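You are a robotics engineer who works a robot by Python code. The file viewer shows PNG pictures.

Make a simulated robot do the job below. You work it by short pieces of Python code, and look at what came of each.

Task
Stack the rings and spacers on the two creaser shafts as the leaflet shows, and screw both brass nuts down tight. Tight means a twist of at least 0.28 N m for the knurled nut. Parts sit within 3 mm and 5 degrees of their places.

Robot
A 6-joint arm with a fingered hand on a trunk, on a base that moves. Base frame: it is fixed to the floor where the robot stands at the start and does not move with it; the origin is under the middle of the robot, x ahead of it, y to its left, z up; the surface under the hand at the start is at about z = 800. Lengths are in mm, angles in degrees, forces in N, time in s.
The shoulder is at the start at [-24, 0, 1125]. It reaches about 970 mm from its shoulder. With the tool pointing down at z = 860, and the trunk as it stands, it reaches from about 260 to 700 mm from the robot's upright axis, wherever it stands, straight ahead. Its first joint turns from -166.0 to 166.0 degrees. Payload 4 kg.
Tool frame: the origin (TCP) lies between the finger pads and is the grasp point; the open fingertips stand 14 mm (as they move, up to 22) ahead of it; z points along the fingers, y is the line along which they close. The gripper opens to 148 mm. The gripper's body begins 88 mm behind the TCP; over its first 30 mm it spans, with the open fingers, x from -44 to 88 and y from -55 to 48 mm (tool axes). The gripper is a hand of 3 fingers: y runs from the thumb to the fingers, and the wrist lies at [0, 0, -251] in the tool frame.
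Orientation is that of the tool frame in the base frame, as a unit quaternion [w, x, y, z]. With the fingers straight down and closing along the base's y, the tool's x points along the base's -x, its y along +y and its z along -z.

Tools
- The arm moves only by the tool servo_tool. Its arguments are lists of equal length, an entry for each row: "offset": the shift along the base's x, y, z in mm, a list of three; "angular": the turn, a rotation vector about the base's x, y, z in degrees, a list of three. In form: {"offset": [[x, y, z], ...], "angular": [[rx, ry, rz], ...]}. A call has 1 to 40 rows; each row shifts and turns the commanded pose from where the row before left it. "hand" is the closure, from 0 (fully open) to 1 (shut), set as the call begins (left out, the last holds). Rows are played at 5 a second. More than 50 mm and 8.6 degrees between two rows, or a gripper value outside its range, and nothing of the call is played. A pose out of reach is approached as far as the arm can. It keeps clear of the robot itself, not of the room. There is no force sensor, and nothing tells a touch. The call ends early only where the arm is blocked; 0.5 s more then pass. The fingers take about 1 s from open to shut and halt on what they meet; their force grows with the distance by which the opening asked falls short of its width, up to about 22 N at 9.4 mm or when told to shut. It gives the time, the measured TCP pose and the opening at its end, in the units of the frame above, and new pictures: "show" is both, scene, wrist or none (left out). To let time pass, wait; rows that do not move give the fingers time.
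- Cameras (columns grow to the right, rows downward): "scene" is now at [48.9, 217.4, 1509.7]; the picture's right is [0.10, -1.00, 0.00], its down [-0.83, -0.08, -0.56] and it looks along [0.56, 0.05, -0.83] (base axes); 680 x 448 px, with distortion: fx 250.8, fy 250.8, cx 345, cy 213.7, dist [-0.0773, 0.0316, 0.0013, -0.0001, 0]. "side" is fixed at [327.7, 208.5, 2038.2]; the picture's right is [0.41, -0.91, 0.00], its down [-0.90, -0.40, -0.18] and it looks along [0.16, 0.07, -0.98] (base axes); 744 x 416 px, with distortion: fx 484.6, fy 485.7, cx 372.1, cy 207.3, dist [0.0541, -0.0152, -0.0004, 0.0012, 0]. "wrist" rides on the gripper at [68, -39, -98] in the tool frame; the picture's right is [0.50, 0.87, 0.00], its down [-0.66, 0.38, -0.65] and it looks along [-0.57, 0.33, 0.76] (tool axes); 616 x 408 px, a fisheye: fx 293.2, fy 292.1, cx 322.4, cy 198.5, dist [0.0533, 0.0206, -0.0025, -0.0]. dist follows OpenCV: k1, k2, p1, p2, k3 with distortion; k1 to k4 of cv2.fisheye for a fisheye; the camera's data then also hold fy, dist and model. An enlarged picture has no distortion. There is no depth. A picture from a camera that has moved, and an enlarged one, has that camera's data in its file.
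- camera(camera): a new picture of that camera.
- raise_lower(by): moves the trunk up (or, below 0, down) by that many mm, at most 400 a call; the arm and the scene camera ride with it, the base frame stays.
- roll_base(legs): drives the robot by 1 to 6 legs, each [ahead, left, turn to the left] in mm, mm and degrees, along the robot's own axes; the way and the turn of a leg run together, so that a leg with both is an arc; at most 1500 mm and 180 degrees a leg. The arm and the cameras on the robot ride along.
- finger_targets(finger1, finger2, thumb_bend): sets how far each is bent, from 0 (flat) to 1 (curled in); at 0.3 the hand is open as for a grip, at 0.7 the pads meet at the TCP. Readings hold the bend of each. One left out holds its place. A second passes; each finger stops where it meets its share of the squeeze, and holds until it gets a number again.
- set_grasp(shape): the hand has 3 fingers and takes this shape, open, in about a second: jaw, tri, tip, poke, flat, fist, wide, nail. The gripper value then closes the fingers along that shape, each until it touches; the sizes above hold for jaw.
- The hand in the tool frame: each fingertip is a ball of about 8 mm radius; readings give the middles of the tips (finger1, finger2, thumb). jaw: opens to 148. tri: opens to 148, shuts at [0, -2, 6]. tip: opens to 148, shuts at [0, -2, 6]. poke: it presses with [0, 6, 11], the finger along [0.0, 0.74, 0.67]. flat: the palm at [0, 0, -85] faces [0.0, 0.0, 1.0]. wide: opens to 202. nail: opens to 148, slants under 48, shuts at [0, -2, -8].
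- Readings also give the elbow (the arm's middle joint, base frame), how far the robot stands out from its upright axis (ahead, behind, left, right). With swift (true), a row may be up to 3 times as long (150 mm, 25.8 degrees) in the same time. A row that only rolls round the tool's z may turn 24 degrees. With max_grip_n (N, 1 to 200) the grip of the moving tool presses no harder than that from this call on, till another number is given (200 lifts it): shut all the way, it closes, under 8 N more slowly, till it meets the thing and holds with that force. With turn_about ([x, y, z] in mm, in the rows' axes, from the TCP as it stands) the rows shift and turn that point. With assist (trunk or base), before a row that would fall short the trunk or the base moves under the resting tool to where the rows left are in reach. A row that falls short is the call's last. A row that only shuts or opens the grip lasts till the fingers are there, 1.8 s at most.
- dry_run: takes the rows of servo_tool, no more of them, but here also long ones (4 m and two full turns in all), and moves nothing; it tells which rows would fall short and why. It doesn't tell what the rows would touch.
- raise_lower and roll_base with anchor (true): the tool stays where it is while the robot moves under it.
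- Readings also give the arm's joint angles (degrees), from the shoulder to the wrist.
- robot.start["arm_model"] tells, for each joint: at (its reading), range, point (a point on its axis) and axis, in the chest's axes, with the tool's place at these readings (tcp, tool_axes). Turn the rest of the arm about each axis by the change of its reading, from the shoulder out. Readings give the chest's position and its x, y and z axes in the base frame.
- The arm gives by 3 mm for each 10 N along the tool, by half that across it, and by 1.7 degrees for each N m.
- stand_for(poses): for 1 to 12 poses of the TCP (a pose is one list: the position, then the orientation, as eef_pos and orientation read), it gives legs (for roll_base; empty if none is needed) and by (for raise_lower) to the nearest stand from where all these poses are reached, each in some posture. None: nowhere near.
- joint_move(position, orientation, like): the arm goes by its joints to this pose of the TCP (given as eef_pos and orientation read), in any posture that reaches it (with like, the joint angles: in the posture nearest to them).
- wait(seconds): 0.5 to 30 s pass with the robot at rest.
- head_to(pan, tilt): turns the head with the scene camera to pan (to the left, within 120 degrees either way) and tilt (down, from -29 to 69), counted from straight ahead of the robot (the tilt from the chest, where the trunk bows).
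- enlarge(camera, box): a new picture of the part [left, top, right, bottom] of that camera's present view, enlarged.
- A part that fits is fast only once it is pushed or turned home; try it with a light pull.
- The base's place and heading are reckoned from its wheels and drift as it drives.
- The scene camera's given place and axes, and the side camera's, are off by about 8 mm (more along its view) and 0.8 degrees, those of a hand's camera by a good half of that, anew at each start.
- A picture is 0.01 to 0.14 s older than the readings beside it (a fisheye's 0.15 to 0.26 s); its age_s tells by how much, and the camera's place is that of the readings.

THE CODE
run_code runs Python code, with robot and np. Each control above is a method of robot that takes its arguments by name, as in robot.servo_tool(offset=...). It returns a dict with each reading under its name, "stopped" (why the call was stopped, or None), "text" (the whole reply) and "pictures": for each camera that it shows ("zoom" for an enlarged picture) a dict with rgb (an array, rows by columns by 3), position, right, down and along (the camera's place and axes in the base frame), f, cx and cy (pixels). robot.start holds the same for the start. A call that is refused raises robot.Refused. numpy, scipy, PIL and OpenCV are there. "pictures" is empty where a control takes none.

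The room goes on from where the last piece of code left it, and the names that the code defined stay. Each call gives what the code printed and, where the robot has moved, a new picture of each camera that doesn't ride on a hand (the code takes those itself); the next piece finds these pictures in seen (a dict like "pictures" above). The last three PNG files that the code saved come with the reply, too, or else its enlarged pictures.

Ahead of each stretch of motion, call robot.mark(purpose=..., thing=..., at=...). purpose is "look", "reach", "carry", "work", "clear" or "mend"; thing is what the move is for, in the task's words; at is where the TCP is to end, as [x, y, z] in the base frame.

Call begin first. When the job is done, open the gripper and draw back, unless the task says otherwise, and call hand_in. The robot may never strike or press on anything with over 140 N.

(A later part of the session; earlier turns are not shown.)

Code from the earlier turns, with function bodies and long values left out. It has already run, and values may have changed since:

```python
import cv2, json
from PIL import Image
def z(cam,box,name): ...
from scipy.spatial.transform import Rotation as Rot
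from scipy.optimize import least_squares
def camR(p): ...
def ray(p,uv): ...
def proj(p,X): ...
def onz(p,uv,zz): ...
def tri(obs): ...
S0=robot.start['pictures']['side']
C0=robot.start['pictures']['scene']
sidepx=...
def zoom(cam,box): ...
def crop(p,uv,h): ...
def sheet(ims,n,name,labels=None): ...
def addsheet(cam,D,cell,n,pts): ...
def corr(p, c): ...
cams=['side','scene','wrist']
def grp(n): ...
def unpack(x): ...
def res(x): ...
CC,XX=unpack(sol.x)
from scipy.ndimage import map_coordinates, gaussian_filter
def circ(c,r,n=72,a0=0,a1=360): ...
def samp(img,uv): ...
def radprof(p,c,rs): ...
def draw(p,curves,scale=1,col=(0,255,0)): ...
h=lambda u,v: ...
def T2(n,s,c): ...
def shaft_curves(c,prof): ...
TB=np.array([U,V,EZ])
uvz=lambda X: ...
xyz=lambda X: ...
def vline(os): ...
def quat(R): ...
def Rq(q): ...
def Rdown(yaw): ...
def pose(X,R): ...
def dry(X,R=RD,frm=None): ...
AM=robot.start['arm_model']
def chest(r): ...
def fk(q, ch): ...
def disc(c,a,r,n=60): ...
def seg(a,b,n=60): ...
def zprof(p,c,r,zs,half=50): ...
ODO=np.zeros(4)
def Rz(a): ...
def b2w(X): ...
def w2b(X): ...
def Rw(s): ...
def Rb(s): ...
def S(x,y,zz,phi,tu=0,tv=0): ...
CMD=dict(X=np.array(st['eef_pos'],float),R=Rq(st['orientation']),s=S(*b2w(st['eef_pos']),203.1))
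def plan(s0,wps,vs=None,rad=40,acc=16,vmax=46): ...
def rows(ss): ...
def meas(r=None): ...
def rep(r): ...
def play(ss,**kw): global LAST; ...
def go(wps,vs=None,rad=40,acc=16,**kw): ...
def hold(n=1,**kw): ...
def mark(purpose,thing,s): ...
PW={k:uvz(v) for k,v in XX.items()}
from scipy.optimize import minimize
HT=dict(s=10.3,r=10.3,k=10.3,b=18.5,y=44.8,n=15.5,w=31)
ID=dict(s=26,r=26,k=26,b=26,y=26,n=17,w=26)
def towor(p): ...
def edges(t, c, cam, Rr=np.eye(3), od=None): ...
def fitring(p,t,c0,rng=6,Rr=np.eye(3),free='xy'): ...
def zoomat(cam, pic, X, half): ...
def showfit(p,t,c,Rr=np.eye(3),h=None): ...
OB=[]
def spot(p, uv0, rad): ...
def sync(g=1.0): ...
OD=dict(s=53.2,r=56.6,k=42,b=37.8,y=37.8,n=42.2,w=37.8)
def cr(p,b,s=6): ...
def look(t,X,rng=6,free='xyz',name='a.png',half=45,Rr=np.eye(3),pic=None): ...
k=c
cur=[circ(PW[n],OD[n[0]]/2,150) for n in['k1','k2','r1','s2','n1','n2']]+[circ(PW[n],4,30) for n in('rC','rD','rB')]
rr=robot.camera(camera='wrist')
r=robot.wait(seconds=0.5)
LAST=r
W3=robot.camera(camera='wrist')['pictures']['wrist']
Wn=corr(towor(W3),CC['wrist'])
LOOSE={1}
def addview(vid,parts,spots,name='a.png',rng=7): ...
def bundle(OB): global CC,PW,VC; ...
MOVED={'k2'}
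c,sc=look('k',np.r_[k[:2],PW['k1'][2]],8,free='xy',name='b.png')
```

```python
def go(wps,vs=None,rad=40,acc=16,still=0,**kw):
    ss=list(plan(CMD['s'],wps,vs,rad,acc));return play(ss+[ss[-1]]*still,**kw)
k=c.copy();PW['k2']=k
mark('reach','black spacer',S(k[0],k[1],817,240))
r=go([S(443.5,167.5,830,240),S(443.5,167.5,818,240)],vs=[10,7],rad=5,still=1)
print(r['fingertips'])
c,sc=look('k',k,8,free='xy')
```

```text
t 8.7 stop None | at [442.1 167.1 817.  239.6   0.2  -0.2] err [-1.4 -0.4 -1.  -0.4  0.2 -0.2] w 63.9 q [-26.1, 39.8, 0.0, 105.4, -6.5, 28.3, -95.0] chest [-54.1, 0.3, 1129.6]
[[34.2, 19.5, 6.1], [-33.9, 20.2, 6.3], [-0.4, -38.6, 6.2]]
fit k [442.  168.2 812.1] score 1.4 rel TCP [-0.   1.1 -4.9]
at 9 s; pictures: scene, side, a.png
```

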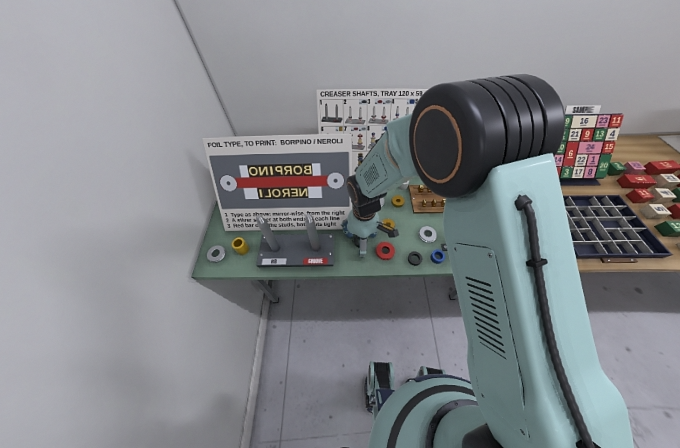

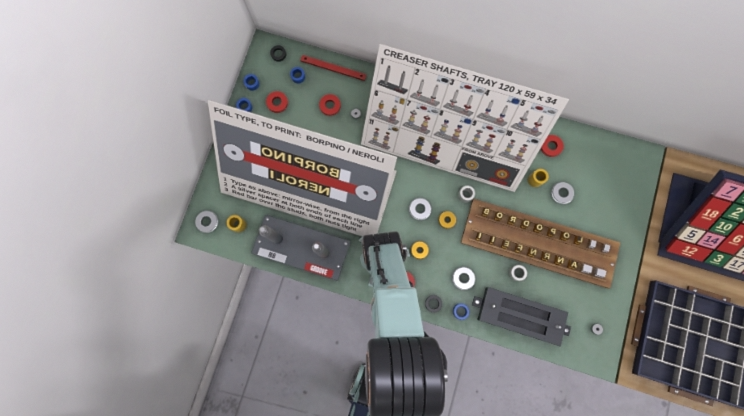

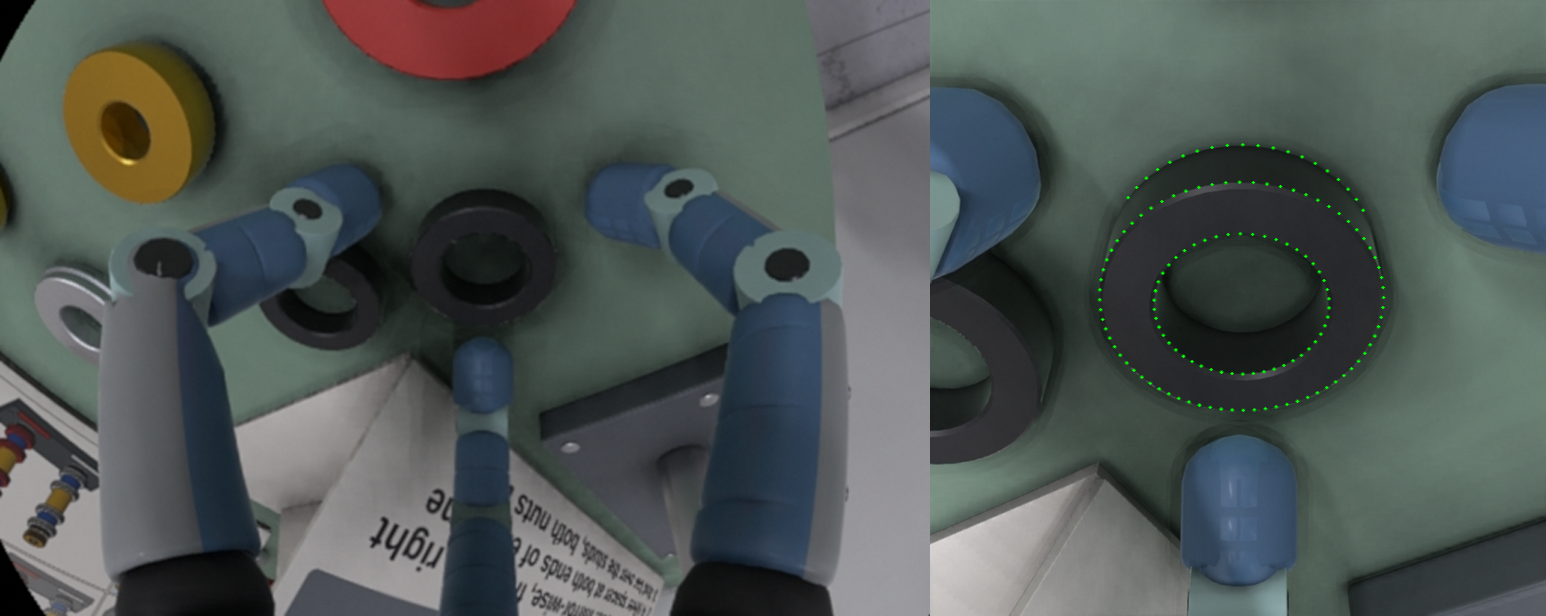

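```python
s=CMD['s'].copy();s[2]-=2
r=play([s])
r=hold(1,hand=1.0,max_grip_n=14)
print(r['text'])
c,sc=look('k',k,4,free='xyz')
```

```text
t 9.3 stop None | at [439.5 166.4 816.5 239.6   0.2  -0.2] err [-4.  -1.1  0.5 -0.4  0.2 -0.2] w 63.9 q [-26.1, 40.0, 0.0, 105.4, -6.6, 28.1, -94.9] chest [-54.0, 0.4, 1129.6]
t 11.0 stop None | at [439.4 166.4 816.5 239.6   0.2  -0.2] err [-4.1 -1.1  0.5 -0.4  0.2 -0.2] w 37.9 q [-26.1, 40.0, 0.0, 105.4, -6.6, 28.1, -94.9] chest [-54.1, 0.4, 1129.6]
t: 11.0
eef_pos: [415.8, 218.7, 816.5]
orientation: [-0.001, -0.314, 0.949, 0.002]
gripper_width: 37.9
shape: jaw
bend: [0.6, 0.61, 0.6]
fingertips: [[23.2, 12.7, 4.5], [-22.5, 12.3, 5.1], [-0.1, -24.9, 5.1]]
joint angles: [-26.1, 40.0, 0.0, 105.4, -6.6, 28.1, -94.9]
elbow: [249.6, 119.1, 1356.2]
joints allow a turn about the tool's z of: [260.0, -70.0]
trunk travel left (down, up): [-275.0, 42.0]
robot x, y, heading: [-3.1, -0.2, -0.0]
stands out: [478.0, 278.0, 334.0, 260.0]
chest position: [-54.1, 0.4, 1129.6]
chest axes: [[0.9912, 0.0, -0.1323], [0.0, 1.0, 0.0], [0.1323, 0.0, 0.9912]]
head pan, tilt: [5.5, 56.0]
fit k [440.7 166.8 810.7] score 1.35 rel TCP [ 1.4  0.4 -5.8]
at 11 s; pictures: scene, side, a.png
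```

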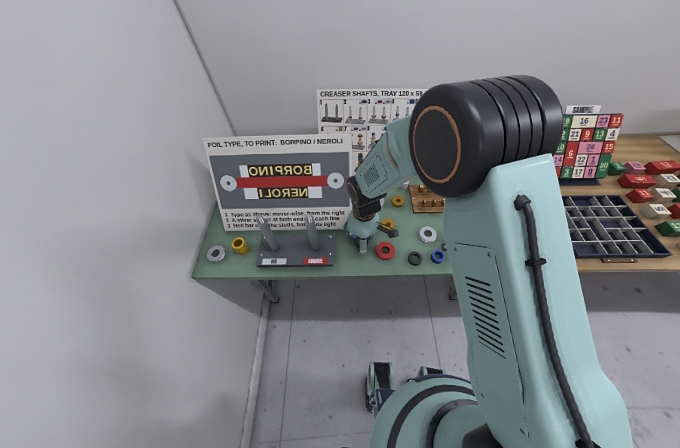

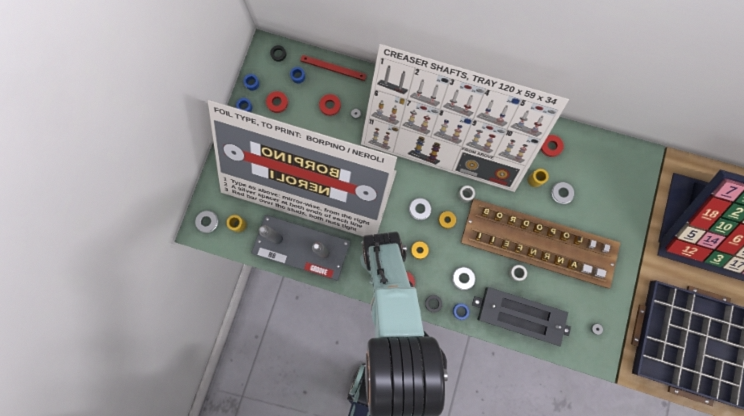

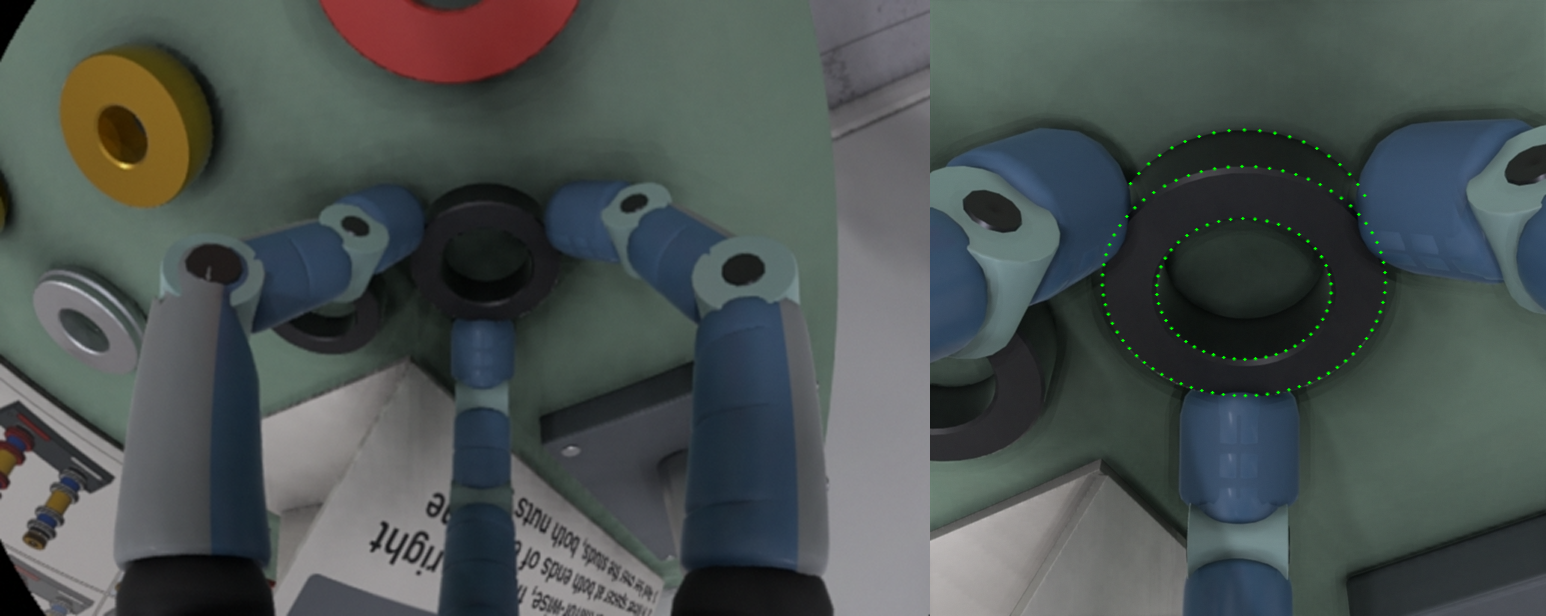

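```python
ZT=801.3
def chestw(r=None):
    c,R=chest(r or LAST);return b2w(c),Rz(ODO[3])@TB@R
QI=[0,1,3,4,5,6];QR=np.array(AM['range'])
def ik(s,q0,ch):
    R=Rw(s);q=np.array(q0,float)
    for it in range(60):
        pts,axs,X,Rt=fk(q,ch);e=np.r_[s[:3]-X,200*Rot.from_matrix(R@Rt.T).as_rotvec()]
        if np.linalg.norm(e)<0.3: break
        J=np.array([np.r_[np.cross(axs[i],X-pts[i]),200*axs[i]] for i in QI]).T
        d=np.degrees(J.T@np.linalg.solve(J@J.T+9*np.eye(6),e));d*=min(1,15/np.abs(d).max());q[QI]+=d
        q=np.clip(q,QR[:,0],QR[:,1])
    return q,np.linalg.norm(e)
def handsph(w):
    rt=w/2+7;L=[((0,0,-112),50,'body'),((0,0,-150),40,'body'),((0,0,-188),43,'body'),((74,-42,-106),21,'cam'),((50,-29,-120),14,'cam')]
    for a in(30,150,270):
        e=np.array([np.cos(np.radians(a)),np.sin(np.radians(a))]);kn=68 if w>55 else 68-(55-w)*.4
        ch=np.array([(38,-88,12),(kn,-44,12.5),(rt+15 if w<100 else rt+3,-12,11),(rt,6,8.5)])
        for i in range(3):
            for t in(0,.33,.66): p=ch[i]*(1-t)+ch[i+1]*t;L.append(((*(e*p[0]),p[1]),p[2],'f%d'%a))
        L.append(((*(e*rt),6),8.5,'tip%d'%a))
    return L
def rectd(P,o,e1,l1,e2,l2):
    d=P-o;a=np.clip(d@e1,0,l1);b=np.clip(d@e2,0,l2);return np.linalg.norm(d-np.outer(a,e1)-np.outer(b,e2),axis=1)
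def cyld(P,c,r,z0,z1):
    dr=np.hypot(P[:,0]-c[0],P[:,1]-c[1])-r;dz=np.maximum(z0-P[:,2],P[:,2]-z1);return np.where((dr<0)&(dz<0),np.maximum(dr,dz),np.hypot(np.maximum(dr,0),np.maximum(dz,0)))
def boxd(P,lo,hi): return np.linalg.norm(np.maximum(0,np.maximum(np.array(lo)-P,P-np.array(hi))),axis=1)
GONE=set();STACK={'RIB':817.7,'GRV':817.7};SL=np.array([.5,0,.866]);EV=np.array([0,1.,0])
def obst(P,skip=()):
    D={'foil':rectd(P,np.array([484,192,ZT]),SL,308,EV,422)-2,'foilbase':boxd(P,(484,192,ZT-5),(682,614,ZT+3)),'leaf':rectd(P,np.array([719,-116,ZT]),SL,308,EV,424)-2,'leafbase':boxd(P,(719,-116,ZT-5),(917,308,ZT+3)),
       'wallL':WALLV-P[:,1],'wallB':WALLU-P[:,0],'plate':boxd(P,(362,249,ZT-5),(466,488,818)),'wood':boxd(P,(545,-402,ZT-5),(668,-18,840)),'chase':boxd(P,(370,-335,ZT-5),(462,-82,835)),'bar':boxd(P,(885,340,ZT-5),(912,540,812)),'nut':cyld(P,(795,343),14,ZT,816)}
    for n in('RIB','GRV'): D[n]=np.minimum(cyld(P,PW[n],12.5,ZT,PW[n][2]),cyld(P,PW[n],28.5,ZT,STACK[n]))
    for n in sidepx:
        if n not in GONE: D[n]=cyld(P,PW[n],(OD[n[0]]+(3 if n[0]=='s' else 0))/2,ZT-5,PW[n][2])
    return {k:v for k,v in D.items() if k not in skip}
WALLV,WALLU=682,953
def clear(ss,w,skip=(),held=None,ch=None,q0=None,top=4,quiet=False):
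    ch=ch or chestw();q=np.array(q0 if q0 is not None else LAST['joint angles'],float);best={};worst=0;qs=[]
    for s in ss:
        q,e=ik(s,q,ch);worst=max(worst,e);qs.append(q);pts,axs,X,Rt=fk(q,ch);R=Rw(s)
        L=[(s[:3]+R@np.array(c,float),r,n) for c,r,n in handsph(w)]
        if held: L+=[(s[:3]+R@np.array([(OD[held]/2-6)*np.cos(a),(OD[held]/2-6)*np.sin(a),11]),6,'held') for a in np.arange(8)*np.pi/4]
        L+=[(pts[5]+axs[5]*d,39,'wrist') for d in(-14,14)]+[(pts[5]+(pts[4]-pts[5])*t,34+12*t,'fore') for t in np.arange(.1,1.5,.08)]+[(pts[3],55,'elbow')]+[(pts[3]+(pts[1]-pts[3])*t,52,'upper') for t in np.arange(.1,1,.1)]
        P=np.array([l[0] for l in L]);rad=np.array([l[1] for l in L])
        for k_,d in obst(P,skip).items():
            d=d-rad;i=d.argmin()
            if d[i]<best.get(k_,(1e9,))[0]: best[k_]=(round(float(d[i]),0),L[i][2])
    o=sorted(best.items(),key=lambda kv:kv[1][0])[:top];qs=np.array(qs)
    if not quiet: print('clear',o,'ikerr',round(worst,1),'qend',q.round(0),'elbow range',qs[:,3].min().round(),qs[:,3].max().round())
    return o,worst,q
GONE.add('k2')
G=PW['GRV'];wps=[S(441,167.5,850,240),S(435,180,1040,240),S(G[0],G[1],1075,240)]
clear(plan(CMD['s'],wps,[12,46,46],[20,70,0]),40,held='k')
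```

```text
clear [('k1', (11.0, 'tip270')), ('foil', (22.0, 'f150')), ('foilbase', (23.0, 'tip150')), ('r1', (33.0, 'held'))] ikerr 0.2 qend [-44.  22.   0.  88.  -6.  65. -81.] elbow range 88.0 106.0
at 11 s; pictures: none, as the robot has not moved
```

```python
mark('carry','black spacer',S(G[0],G[1],920,240))
r=go(wps,[12,46,46],[20,70,0],still=1)
print(r['fingertips'])
def wpic(): return corr(towor(robot.camera(camera='wrist')['pictures']['wrist']),CC['wrist'])
Wn=wpic();m=meas()
pc=corr(zoomat('wrist',Wn,m[:3]-[0,0,6],42),CC['wrist']);c,sc=fitring(pc,'k',m[:3]-[0,0,6],3,free='xyz');print('in hand',Rw(m).T@(c-m[:3]),sc)
T=PW['GRV'];prof=[(0,11),(-3,16),(-19,16),(-24,25)]
p2=corr(zoomat('wrist',Wn,T-[0,0,10],25),CC['wrist'])
cur=[circ(PW[n]+[0,0,dz],d/2,80) for n in('GRV','RIB') for dz,d in prof+[(-175.3,25)]]
sheet([showfit(pc,'k',c),draw(p2,cur)],2,'b.png');Image.fromarray(draw(Wn,cur,2)).save('a.png')
```

```text
t 14.1 stop None | at [ 415.3  305.2 1075.2  240.1   -0.1   -0. ] err [-1.1 -1.1  0.2  0.1 -0.1 -0. ] w 39.1 q [-43.9, 21.6, 0.0, 88.4, -5.9, 64.6, -80.9] chest [-54.0, 0.4, 1129.6]
[[23.2, 12.7, 4.5], [-22.5, 12.3, 5.1], [-0.1, -24.9, 5.1]]
in hand [1.4  0.14 3.29] 1.7382270308905383
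at 14 s; pictures: scene, side, b.png, a.png
```

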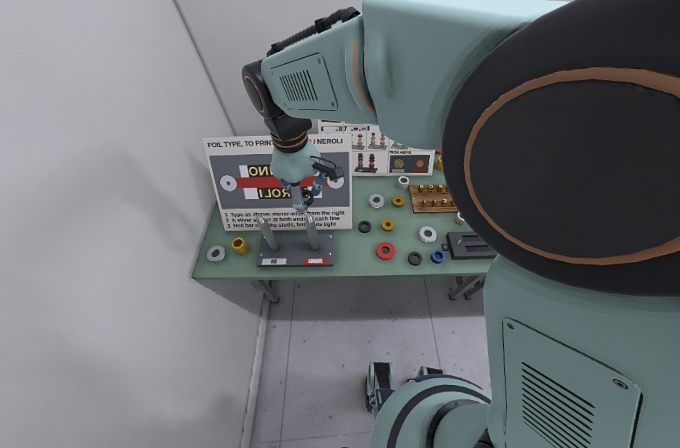

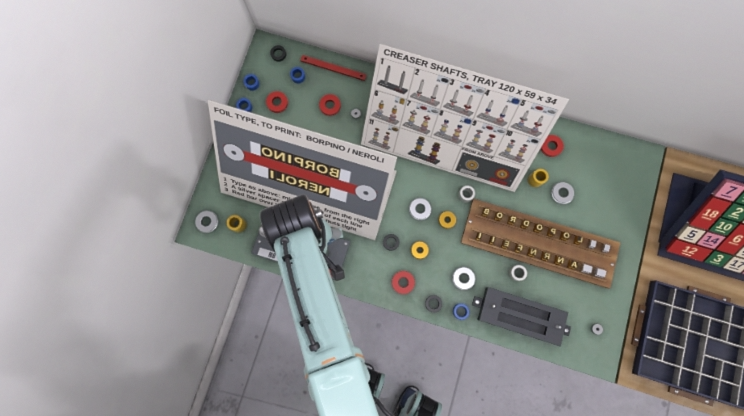

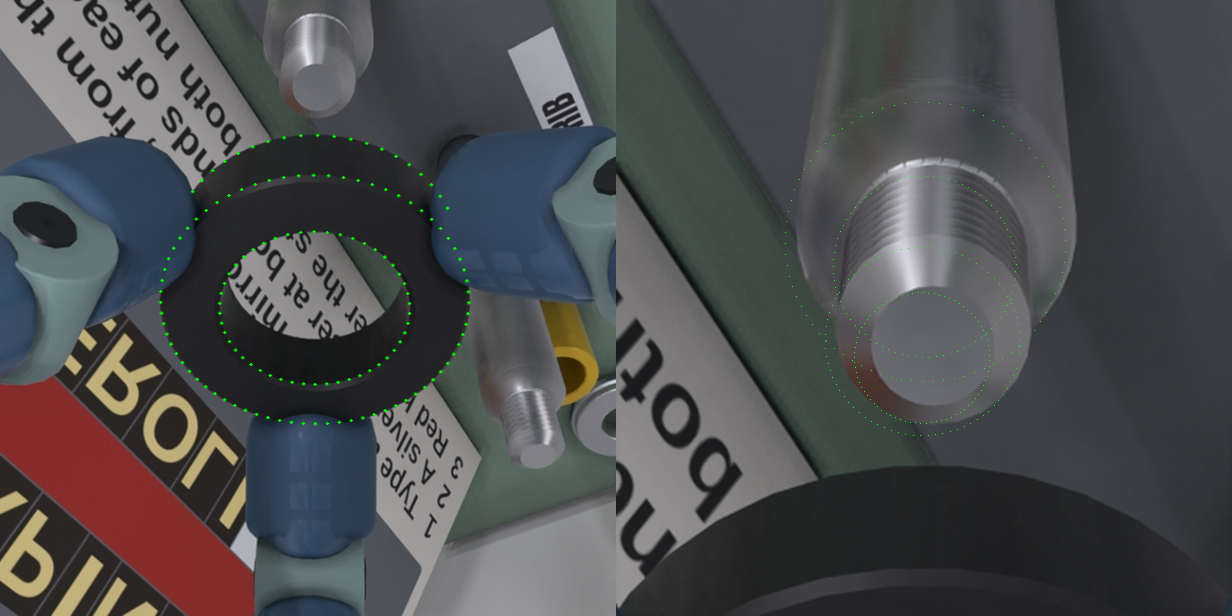

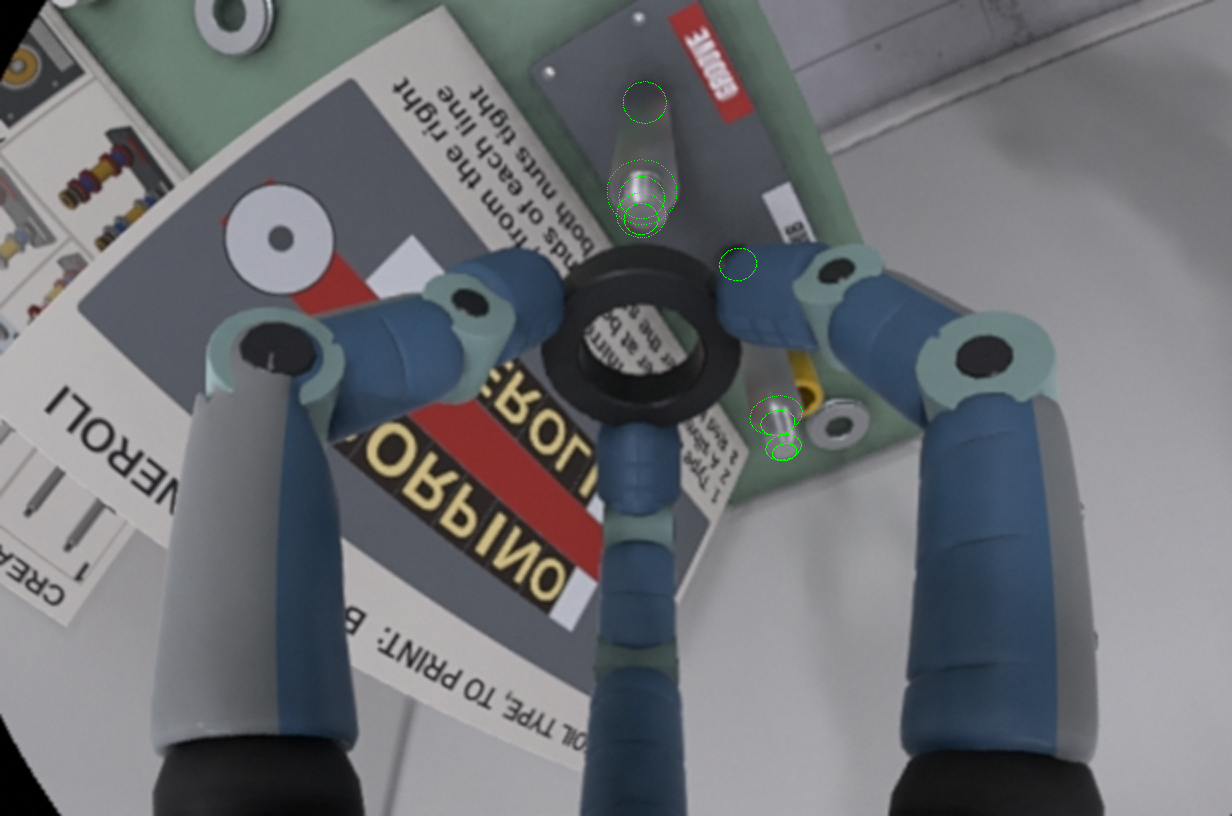

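```python
OD['T']=16.4;ID['T']=10.3;HT['T']=0
_edges=edges
def edges(t,c,cam,Rr=np.eye(3),od=None):
    if t!='T': return _edges(t,c,cam,Rr,od)
    d=cam-c;a=np.degrees(np.arctan2(d[1],d[0]))
    P1=circ([0,0,0],5.15,60);P2=circ([0,0,-3],8.2,30,a+100,a+260)
    return np.vstack([P1,P2]),np.vstack([P1*[1,1,0]/5.15,P2*[1,1,0]/8.2])
def fitstud(n,Wn,rng=4):
    p=zoomat('wrist',Wn,PW[n]-[0,0,5],22);pc=corr(p,CC['wrist']);c,sc=fitring(pc,'T',PW[n],rng);return c,sc,p,pc
ims=[]
addview(4,['s2'],dict(rC=None,rD=None),'c.png')
for n in('GRV','RIB'):
    c,sc,p,pc=fitstud(n,Wn);print(n,c-PW[n],sc);OB.append(('wrist',p,n,proj(pc,c)[0],4));ims.append(showfit(pc,'T',c))
sheet(ims,2,'a.png')
bundle(OB)
for n in['k1','r1','RIB','GRV']: print(n,PW[n])
def fitheld(t,Wn=None,z0=4,name=None):
    # 5-dof fit of the ring in the hand; returns top centre and axis in the world
    Wn=Wn or wpic();m=meas();R=Rw(m);X=m[:3]+R@[0,0,z0]
    p=corr(zoomat('wrist',Wn,X-[0,0,3],OD[t]*.5+20),CC['wrist'])
    c0,sc=fitring(p,t,X,4,free='xyz');P,N=edges(t,c0,p['position'])
    pxmm=np.linalg.norm(np.diff(proj(p,[c0,c0+camR(p)[0]]),axis=0));x=np.zeros(5)
    for sig in(.5,.25):
        img=gaussian_filter(np.sqrt(p['rgb'].astype(float)+4)*16,(sig*pxmm,sig*pxmm,0));gy,gx=np.gradient(img,axis=(0,1));gx*=pxmm*sig;gy*=pxmm*sig
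        uv=proj(p,P+c0);tg=proj(p,P+c0+np.cross([0,0,1],N)*.1)-uv;n=np.c_[tg[:,1],-tg[:,0]];n/=np.linalg.norm(n,axis=1)[:,None]
        def f(x):
            uv=proj(p,Rot.from_rotvec(np.radians([x[3],x[4],0])).apply(P)+c0+x[:3]);g=samp(gx,uv)*n[:,:1]+samp(gy,uv)*n[:,1:]
            return -np.mean(np.log1p(np.linalg.norm(g,axis=1)/3))
        o=minimize(f,x,method='Nelder-Mead',options=dict(xatol=.03,fatol=1e-5,initial_simplex=np.vstack([x,x+np.diag([.5,.5,1,2,2])])));x=o.x
    Rr=Rot.from_rotvec(np.radians([x[3],x[4],0])).as_matrix();c=c0+x[:3]
    print('held',t,'rel TCP (world axes)',(c-m[:3]).round(1),'tool axes',(R.T@(c-m[:3])).round(1),'lean u,v',np.degrees(Rr[:2,2]).round(1),'score',round(-o.fun,2))
    return c,Rr,showfit(p,t,c,Rr)
c,Rr,im=fitheld('k');Image.fromarray(im).save('b.png')
```

```text
s2 [-2.5  2.   0. ] 1.95
GRV [-1.37 -0.5   0.  ] 1.4303119753193683
RIB [-1.03 -0.34  0.  ] 1.4108314482245001
rms 0.4442666695802123 [ 1.51  1.31  4.91  0.2  -0.32 -0.12] sd [1.5  2.15 2.86 0.13 0.18 0.17] {'L': 817.8, 'R': 817.7, 'T': 993.0, 'b': 820.1, 'k': 812.2, 'n': 817.4, 'r': 812.3, 's': 812.0, 'w': 833.2, 'y': 846.6} sdz 3.7630702649507493
{0: array([ 0.09, -0.31,  0.46, -0.02, -0.05, -0.02]), 1: array([-1.67,  1.21, -0.32,  0.16,  0.24, -0.05]), 3: array([ 0.28, -0.21,  0.01,  0.01,  0.04,  0.05]), 4: array([-0.12,  0.48, -0.34,  0.05, -0.11, -0.06])}
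k1 [493.89 152.5  812.21]
r1 [406.27  94.06 812.3 ]
RIB [415.57 430.78 993.01]
GRV [415.78 306.01 993.01]
held k rel TCP (world axes) [-1.2 -0.2 -3.2] tool axes [1.2 0.4 3.2] lean u,v [ 0.3 -0. ] score 1.75
at 14 s; pictures: c.png, a.png, b.png
```

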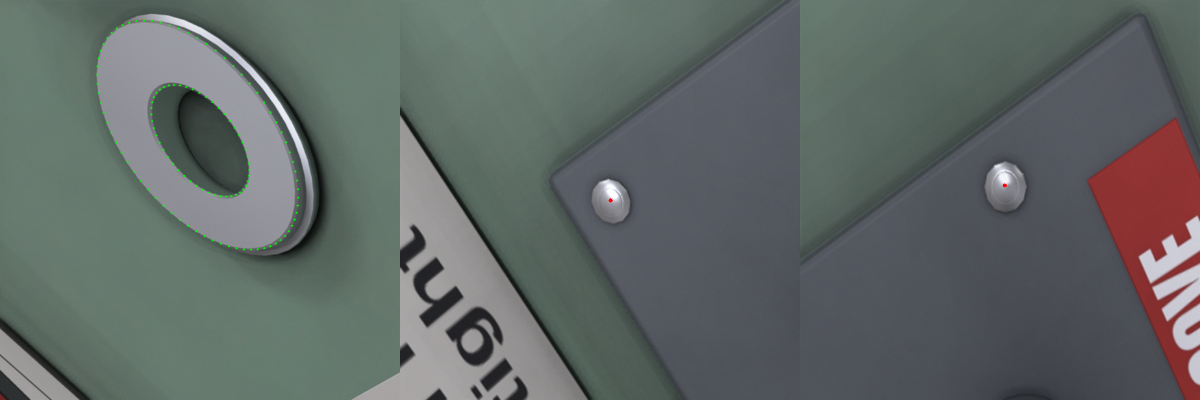

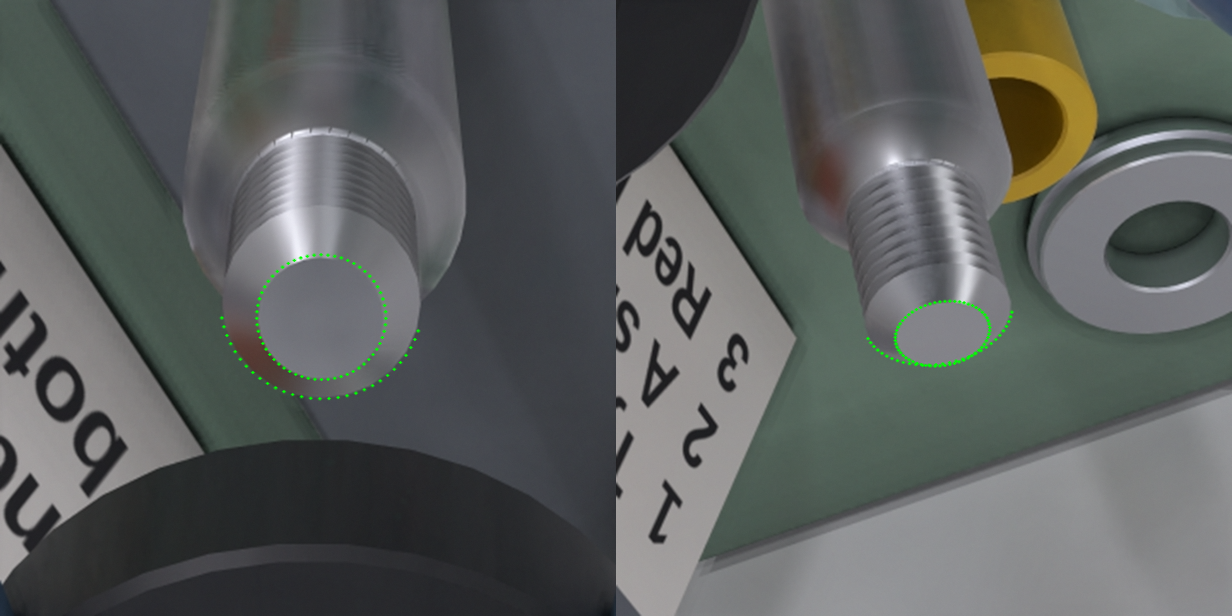

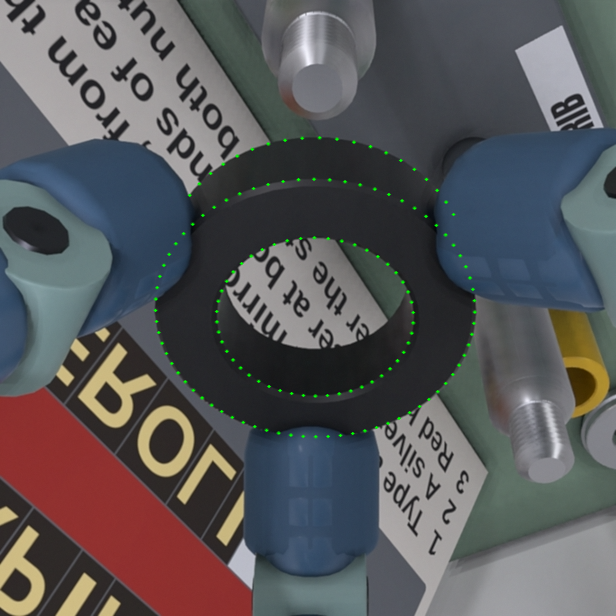

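```python
s=CMD['s'].copy();s[:2]+=[.9,.8];s[2]=1000
r=go([s+S(0,0,25,0),s],[30,12],still=1)
Wn=wpic();c,Rr,im=fitheld('k',Wn,3);cs,sc,p,pc=fitstud('GRV',Wn);print('stud',cs,sc,'stud-ring',(cs-c).round(1))
sheet([im,showfit(pc,'T',cs)],2,'a.png')
```

```text
t 15.7 stop None | at [415.1 306.7 999.1 240.1  -0.   -0. ] err [-2.2 -0.4 -0.9  0.1 -0.  -0. ] w 39.1 q [-43.1, 26.6, 0.0, 93.7, -6.4, 54.3, -80.4] chest [-54.1, 0.4, 1129.6]
held k rel TCP (world axes) [-1.3  0.1 -3.3] tool axes [1.  0.8 3.3] lean u,v [0.1 0.3] score 1.72
stud [414.38 306.79 993.01] 2.532716321779302 stud-ring [ 0.6 -0.1 -2.8]
at 16 s; pictures: scene, side, a.png
```

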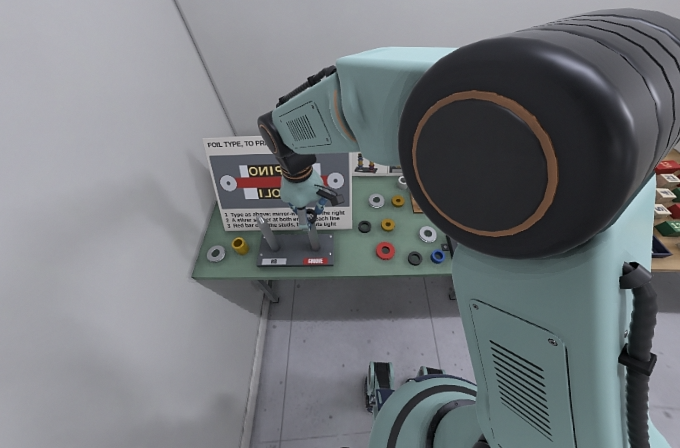

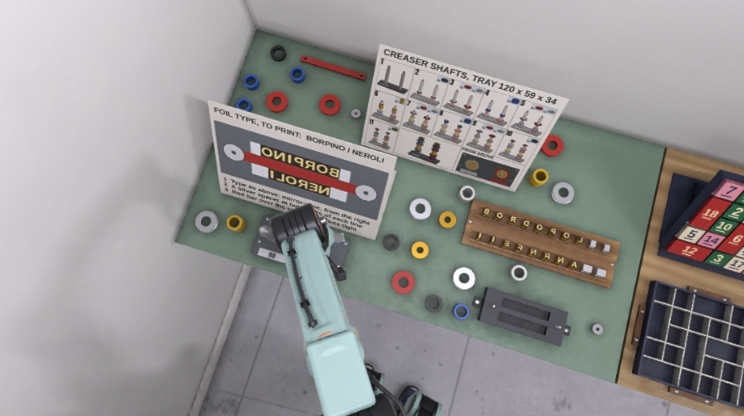

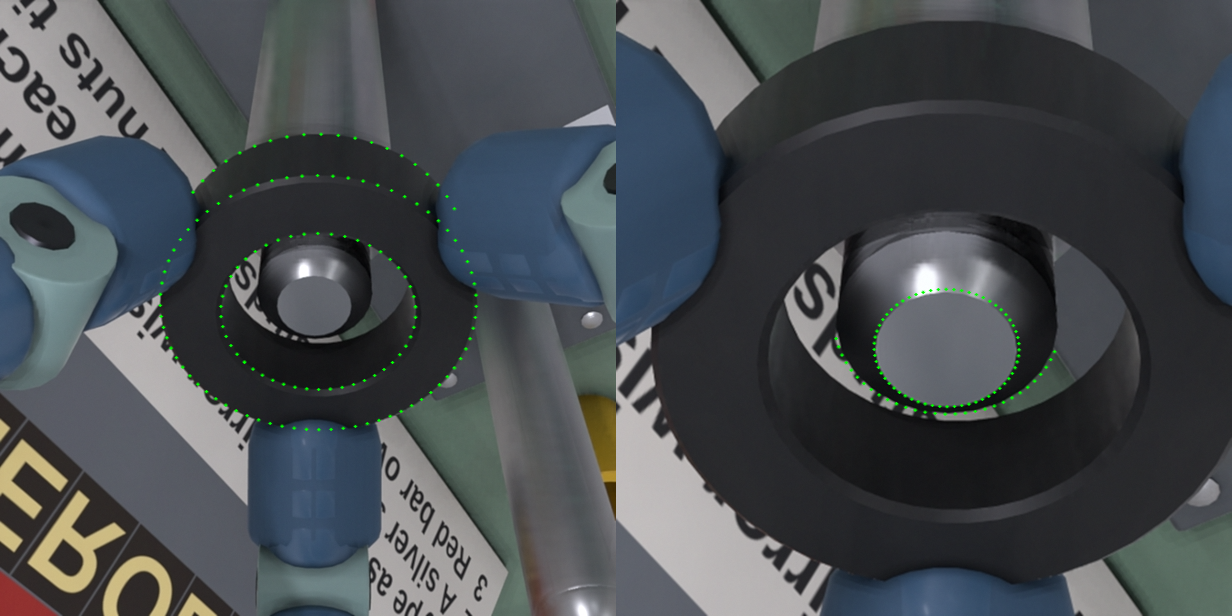

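```python
s=CMD['s'].copy();s[:2]+=[.6,-.1]
r=go([np.r_[s[:2],972,s[3:]],np.r_[s[:2],918,s[3:]]],[7,18],rad=5,still=0)
print(r['fingertips'])
Wn=wpic();Image.fromarray(cv2.resize(Wn['rgb'],None,fx=1.6,fy=1.6,interpolation=cv2.INTER_CUBIC)).save('a.png')
def spic(): return corr(towor(robot.camera(camera='scene')['pictures']['scene']),CC['scene'])
Image.fromarray(zoomat('scene',spic(),[415,368,910],150)['rgb']).save('b.png')
```

```text
t 17.7 stop None | at [415.4 307.3 917.4 240.1   0.2   0. ] err [-2.4  0.3 -0.6  0.1  0.2  0. ] w 38.0 q [-42.3, 34.0, 0.0, 96.1, -7.3, 44.6, -79.9] chest [-54.3, 0.1, 1129.6]
[[23.7, 12.5, 5.1], [-20.4, 13.0, 4.9], [-0.1, -24.9, 5.1]]
at 18 s; pictures: scene, side, a.png, b.png
```

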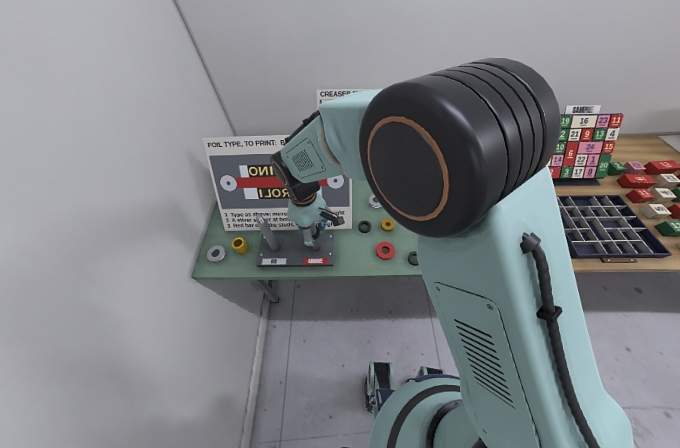

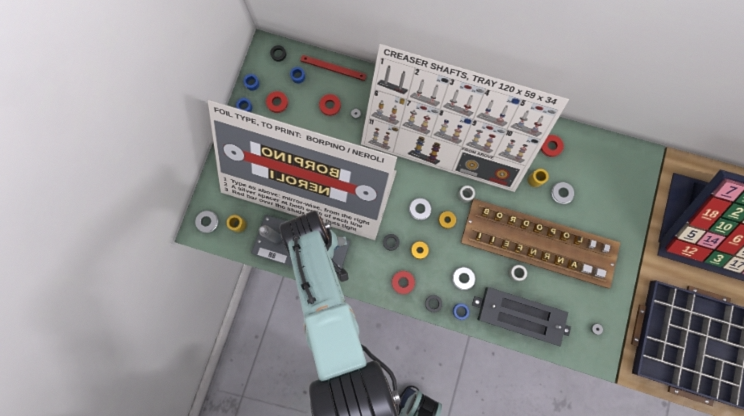

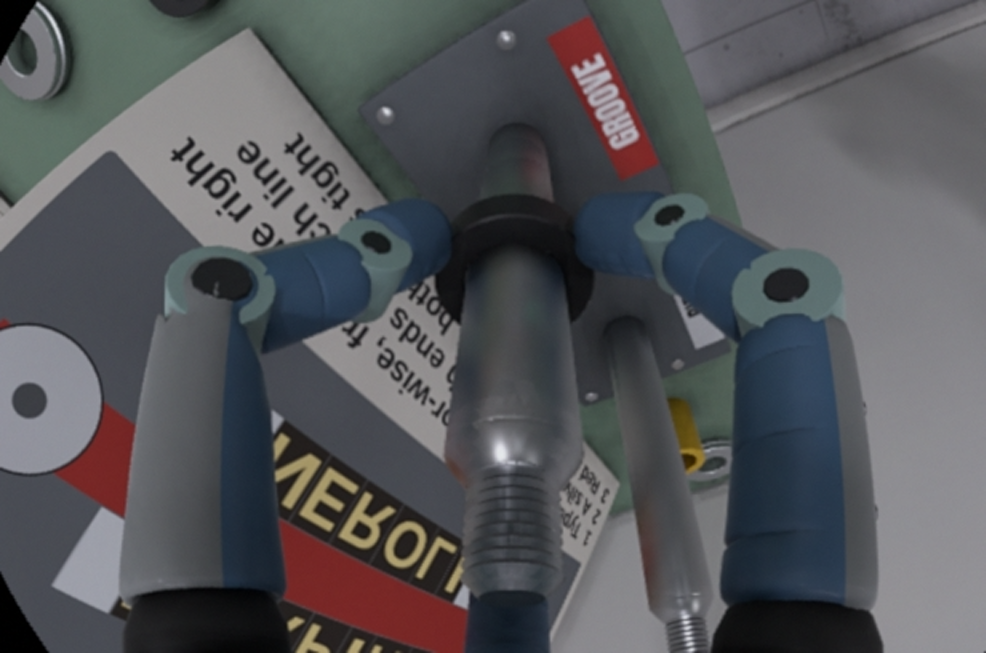

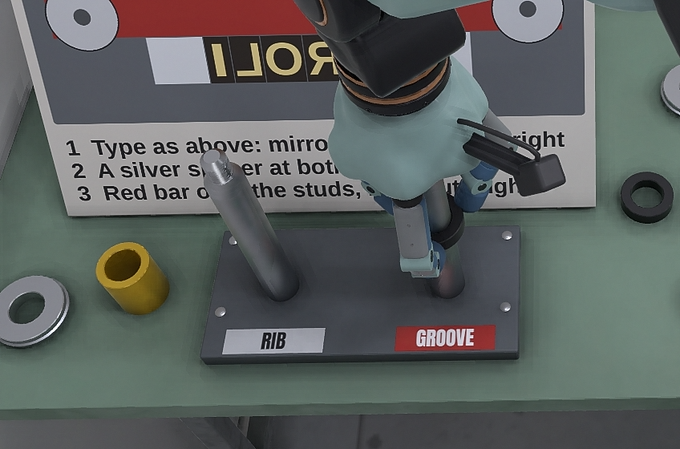

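```python
W3c=corr(towor(W3),CC['wrist'])
print('sign corner',onz(W3c,h(535,428),ZT+2),'plate corner',onz(W3c,h(697,537),817.7))
Sc=corr(towor(S0),CC['side']);Cc=corr(towor(C0),CC['scene'])
for n,s_,c_ in [('foil TL',(417,201),(406,277)),('foil TR',(793,314),(701,267)),('foil BL',(443,385),(450,462)),('foil BR',(751,480),(705,458)),('leaf TL',(760,88),(633,179)),('table FL',(349,484),(384,555)),('table FR',(1232,767),(1133,541))]: T2(n,s_,c_)
for n,s_ in [('table BL',(513,58)),('leaf BL',(722,287)),('leaf BR',(1029,383)),('foil back R',(792,341)),('bar L',(603,115)),('bar R',(732,156)),('small nut',(711,227)),('wood',(948,400)),('wood',(1221,575)),('chase',(975,575)),('chase',(957,640)),('ear',(946,602))]:
    print(n,onz(Sc,h(*s_),ZT+3)[0])
print('corner',vline([(Sc,h(487,0)),(Sc,h(512,50)),(Cc,h(349,0)),(Cc,h(468,265))]))
print({k:v.round(0).tolist() for k,v in PW.items() if k in sidepx})
k=PW['k1']
for phi in range(170,260,10):
    print(phi,end=' ');clear([S(k[0],k[1],zz,phi) for zz in(900,860,830,816)],61,skip=['k1'],top=3)
```

```text
sign corner [[489.41 192.89 803.3 ]] plate corner [[463.79 250.27 817.7 ]]
foil TL [ 637.6   612.81 1064.34] [0.4 0.4]
foil TR [ 638.57  196.71 1065.56] [0.6 0.6]
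foil BL [486.27 612.48 808.25] [1. 1.]
foil BR [488.01 193.24 805.07] [0. 0.]
leaf TL [ 868.97  303.82 1067.08] [0.1 0.1]
table FL [331.26 683.34 796.49] [0.9 0.9]
table FR [ 332.81 -464.18  791.4 ] [1.6 1.6]
table BL [947.32 680.09 804.3 ]
leaf BL [722.3  306.55 804.3 ]
leaf BR [ 717.1  -114.27  804.3 ]
foil back R [679.44 196.21 804.3 ]
bar L [905.82 535.51 804.3 ]
bar R [902.28 349.3  804.3 ]
small nut [797.55 345.9  804.3 ]
wood [664.19 -20.18 804.3 ]
wood [ 550.34 -400.28  804.3 ]
chase [ 458.11 -110.82  804.3 ]
chase [ 374.66 -109.7   804.3 ]
ear [415.09 -84.84 804.3 ]
corner [958.53 688.44   0.  ]
{'b1': [381.0, -62.0, 820.0], 'b2': [794.0, 638.0, 820.0], 'b3': [851.0, 526.0, 820.0], 'b4': [725.0, 634.0, 820.0], 'k1': [494.0, 152.0, 812.0], 'k2': [442.0, 168.0, 812.0], 'k3': [379.0, 7.0, 812.0], 'k4': [896.0, 598.0, 812.0], 'n1': [591.0, 32.0, 817.0], 'n2': [496.0, 77.0, 817.0], 'r1': [406.0, 94.0, 812.0], 'r2': [763.0, 556.0, 812.0], 'r3': [798.0, 418.0, 812.0], 'r4': [863.0, -176.0, 812.0], 's1': [404.0, 621.0, 812.0], 's2': [599.0, 106.0, 812.0], 's3': [462.0, -48.0, 812.0], 's4': [749.0, -233.0, 812.0], 'w1': [669.0, 4.0, 833.0], 'w2': [513.0, -170.0, 833.0], 'y1': [420.0, 540.0, 847.0], 'y2': [762.0, -158.0, 847.0]}
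170 clear [('foil', (-2.0, 'tip30')), ('foilbase', (-1.0, 'tip30')), ('n2', (20.0, 'f270'))] ikerr 0.3 qend [-23.  44.   0.  95.  -5.  34. -30.] elbow range 95.0 96.0
180 clear [('foil', (3.0, 'tip30')), ('foilbase', (4.0, 'tip30')), ('n2', (11.0, 'f270'))] ikerr 0.2 qend [-23.  44.   0.  95.  -5.  34. -40.] elbow range 95.0 96.0
190 clear [('n2', (5.0, 'f270')), ('foil', (9.0, 'tip30')), ('foilbase', (10.0, 'tip30'))] ikerr 0.2 qend [-23.  44.   0.  95.  -5.  34. -50.] elbow range 95.0 96.0
200 clear [('n2', (-0.0, 'f270')), ('foil', (3.0, 'f150')), ('foilbase', (16.0, 'tip30'))] ikerr 0.2 qend [-23.  44.   0.  95.  -5.  34. -60.] elbow range 95.0 96.0
210 clear [('foil', (-5.0, 'f150')), ('n2', (-2.0, 'f270')), ('foilbase', (12.0, 'f150'))] ikerr 0.2 qend [-23.  44.   0.  95.  -5.  34. -70.] elbow range 95.0 96.0
220 clear [('foil', (-12.0, 'f150')), ('n2', (-1.0, 'f270')), ('foilbase', (8.0, 'f150'))] ikerr 0.2 qend [-23.  44.   0.  95.  -5.  34. -80.] elbow range 95.0 96.0
230 clear [('foil', (-13.0, 'f150')), ('n2', (3.0, 'f270')), ('foilbase', (4.0, 'tip150'))] ikerr 0.2 qend [-23.  44.   0.  95.  -5.  34. -90.] elbow range 95.0 96.0
240 clear [('foil', (-13.0, 'f150')), ('foilbase', (1.0, 'tip150')), ('n2', (9.0, 'f270'))] ikerr 0.2 qend [ -23.   44.    0.   95.   -5.   34. -100.] elbow range 95.0 96.0
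250 clear [('foil', (-14.0, 'f150')), ('foilbase', (-1.0, 'tip150')), ('n2', (17.0, 'f270'))] ikerr 0.2 qend [ -23.   44.    0.   95.   -5.   34. -110.] elbow range 95.0 96.0
at 18 s; pictures: none, as the robot has not moved
```

```python
WALLV,WALLU=686,955
def obst(P,skip=()):
    D={'foil':rectd(P,np.array([486,193,ZT]),SL,306,EV,421)-2,'foilbase':boxd(P,(488,193,ZT-5),(682,614,ZT+3)),'leaf':rectd(P,np.array([717,-115,ZT]),SL,306,EV,422)-2,'leafbase':boxd(P,(717,-115,ZT-5),(915,307,ZT+3)),
       'wallL':WALLV-P[:,1],'wallB':WALLU-P[:,0],'plate':boxd(P,(362,250,ZT-5),(465,488,818)),'wood':boxd(P,(548,-402,ZT-5),(666,-18,835)),'chase':boxd(P,(373,-335,ZT-5),(460,-108,830)),'ear':boxd(P,(402,-110,ZT-5),(430,-84,810)),'bar':boxd(P,(892,345,ZT-5),(916,540,810)),'nut':cyld(P,(797,346),14,ZT,816)}
    for n in('RIB','GRV'): D[n]=np.minimum(cyld(P,PW[n],12.5,ZT,PW[n][2]),cyld(P,PW[n],28.5,ZT,STACK[n]))
    for n in sidepx:
        if n not in GONE: D[n]=cyld(P,PW[n],(OD[n[0]]+(3 if n[0]=='s' else 0))/2,ZT-5,PW[n][2])
    return {k:v for k,v in D.items() if k not in skip}
NAME=dict(k='black spacer',s='silver rib ring',r='red groove ring',b='blue spacer',y='yellow spacer',n='brass nut')
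H=lambda w:float(1-w/148)
def up(zz,s=None):
    s=(CMD['s'] if s is None else s).copy();s[2]=zz;return s
STACK['GRV']+=10.8
k=PW['k1'];tg=S(k[0]+1,k[1],845,188)
wps=[up(1045),S(470,165,1030,195),up(900,tg),tg]
ss=plan(CMD['s'],wps,[36,46,46,30],[30,60,40,0]);o,e,q=clear(ss,58,held=None)
assert o[0][1][0]>5
mark('clear','black spacer',up(1045));hold(1,hand=H(58))
mark('reach','black spacer',up(816,tg));r=play(list(ss)+[ss[-1]])
c,sc=look('k',k,8,free='xy')
Image.fromarray(zoomat('scene',spic(),[415,368,900],150)['rgb']).save('b.png')
```

```text
clear [('GRV', (-2.0, 'body')), ('foil', (16.0, 'f150')), ('k1', (22.0, 'tip30')), ('n2', (23.0, 'tip270'))] ikerr 0.3 qend [-23.  41.   0.  95.  -5.  37. -48.] elbow range 91.0 96.0
Traceback (most recent call last):
  File "code38", line 18, in <module>
    assert o[0][1][0]>5
           ^^^^^^^^^^^^
AssertionError
at 18 s; pictures: none, as the robot has not moved
```

```python
_hs=handsph
def handsph(w):
    L=_hs(w)[1:]
    return L+[((26*np.cos(a),26*np.sin(a),-110),25,'body') for a in np.radians(np.arange(0,360,30))]+[((0,0,-110),25,'body')]
o,e,q=clear(ss,58,held=None)
assert o[0][1][0]>5
mark('clear','black spacer',up(1045));hold(1,hand=H(58))
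mark('reach','black spacer',up(816,tg));r=play(list(ss)+[ss[-1]])
c,sc=look('k',k,8,free='xy')
Image.fromarray(zoomat('scene',spic(),[415,368,900],150)['rgb']).save('b.png')
```

```text
clear [('GRV', (13.0, 'tip30')), ('foil', (16.0, 'f150')), ('k1', (22.0, 'tip30')), ('n2', (23.0, 'tip270'))] ikerr 0.3 qend [-23.  41.   0.  95.  -5.  37. -48.] elbow range 91.0 96.0
t 18.8 stop None | at [418.1 307.  918.2 240.1   0.   -0.1] err [ 0.3  0.   0.2  0.1  0.  -0.1] w 59.7 q [-42.2, 34.0, 0.0, 96.0, -7.3, 44.5, -79.9] chest [-54.0, 0.4, 1129.6]
t 22.7 stop None | at [493.6 151.6 843.8 187.9   0.1   0.2] err [-1.3 -0.9 -1.2 -0.1  0.1  0.2] w 59.7 q [-23.1, 40.7, 0.0, 95.5, -5.1, 37.0, -47.9] chest [-54.1, 0.3, 1129.6]
fit k [490.6 152.8 812.2] score 1.31 rel TCP [ -3.    1.2 -31.6]
at 23 s; pictures: scene, side, a.png, b.png
```

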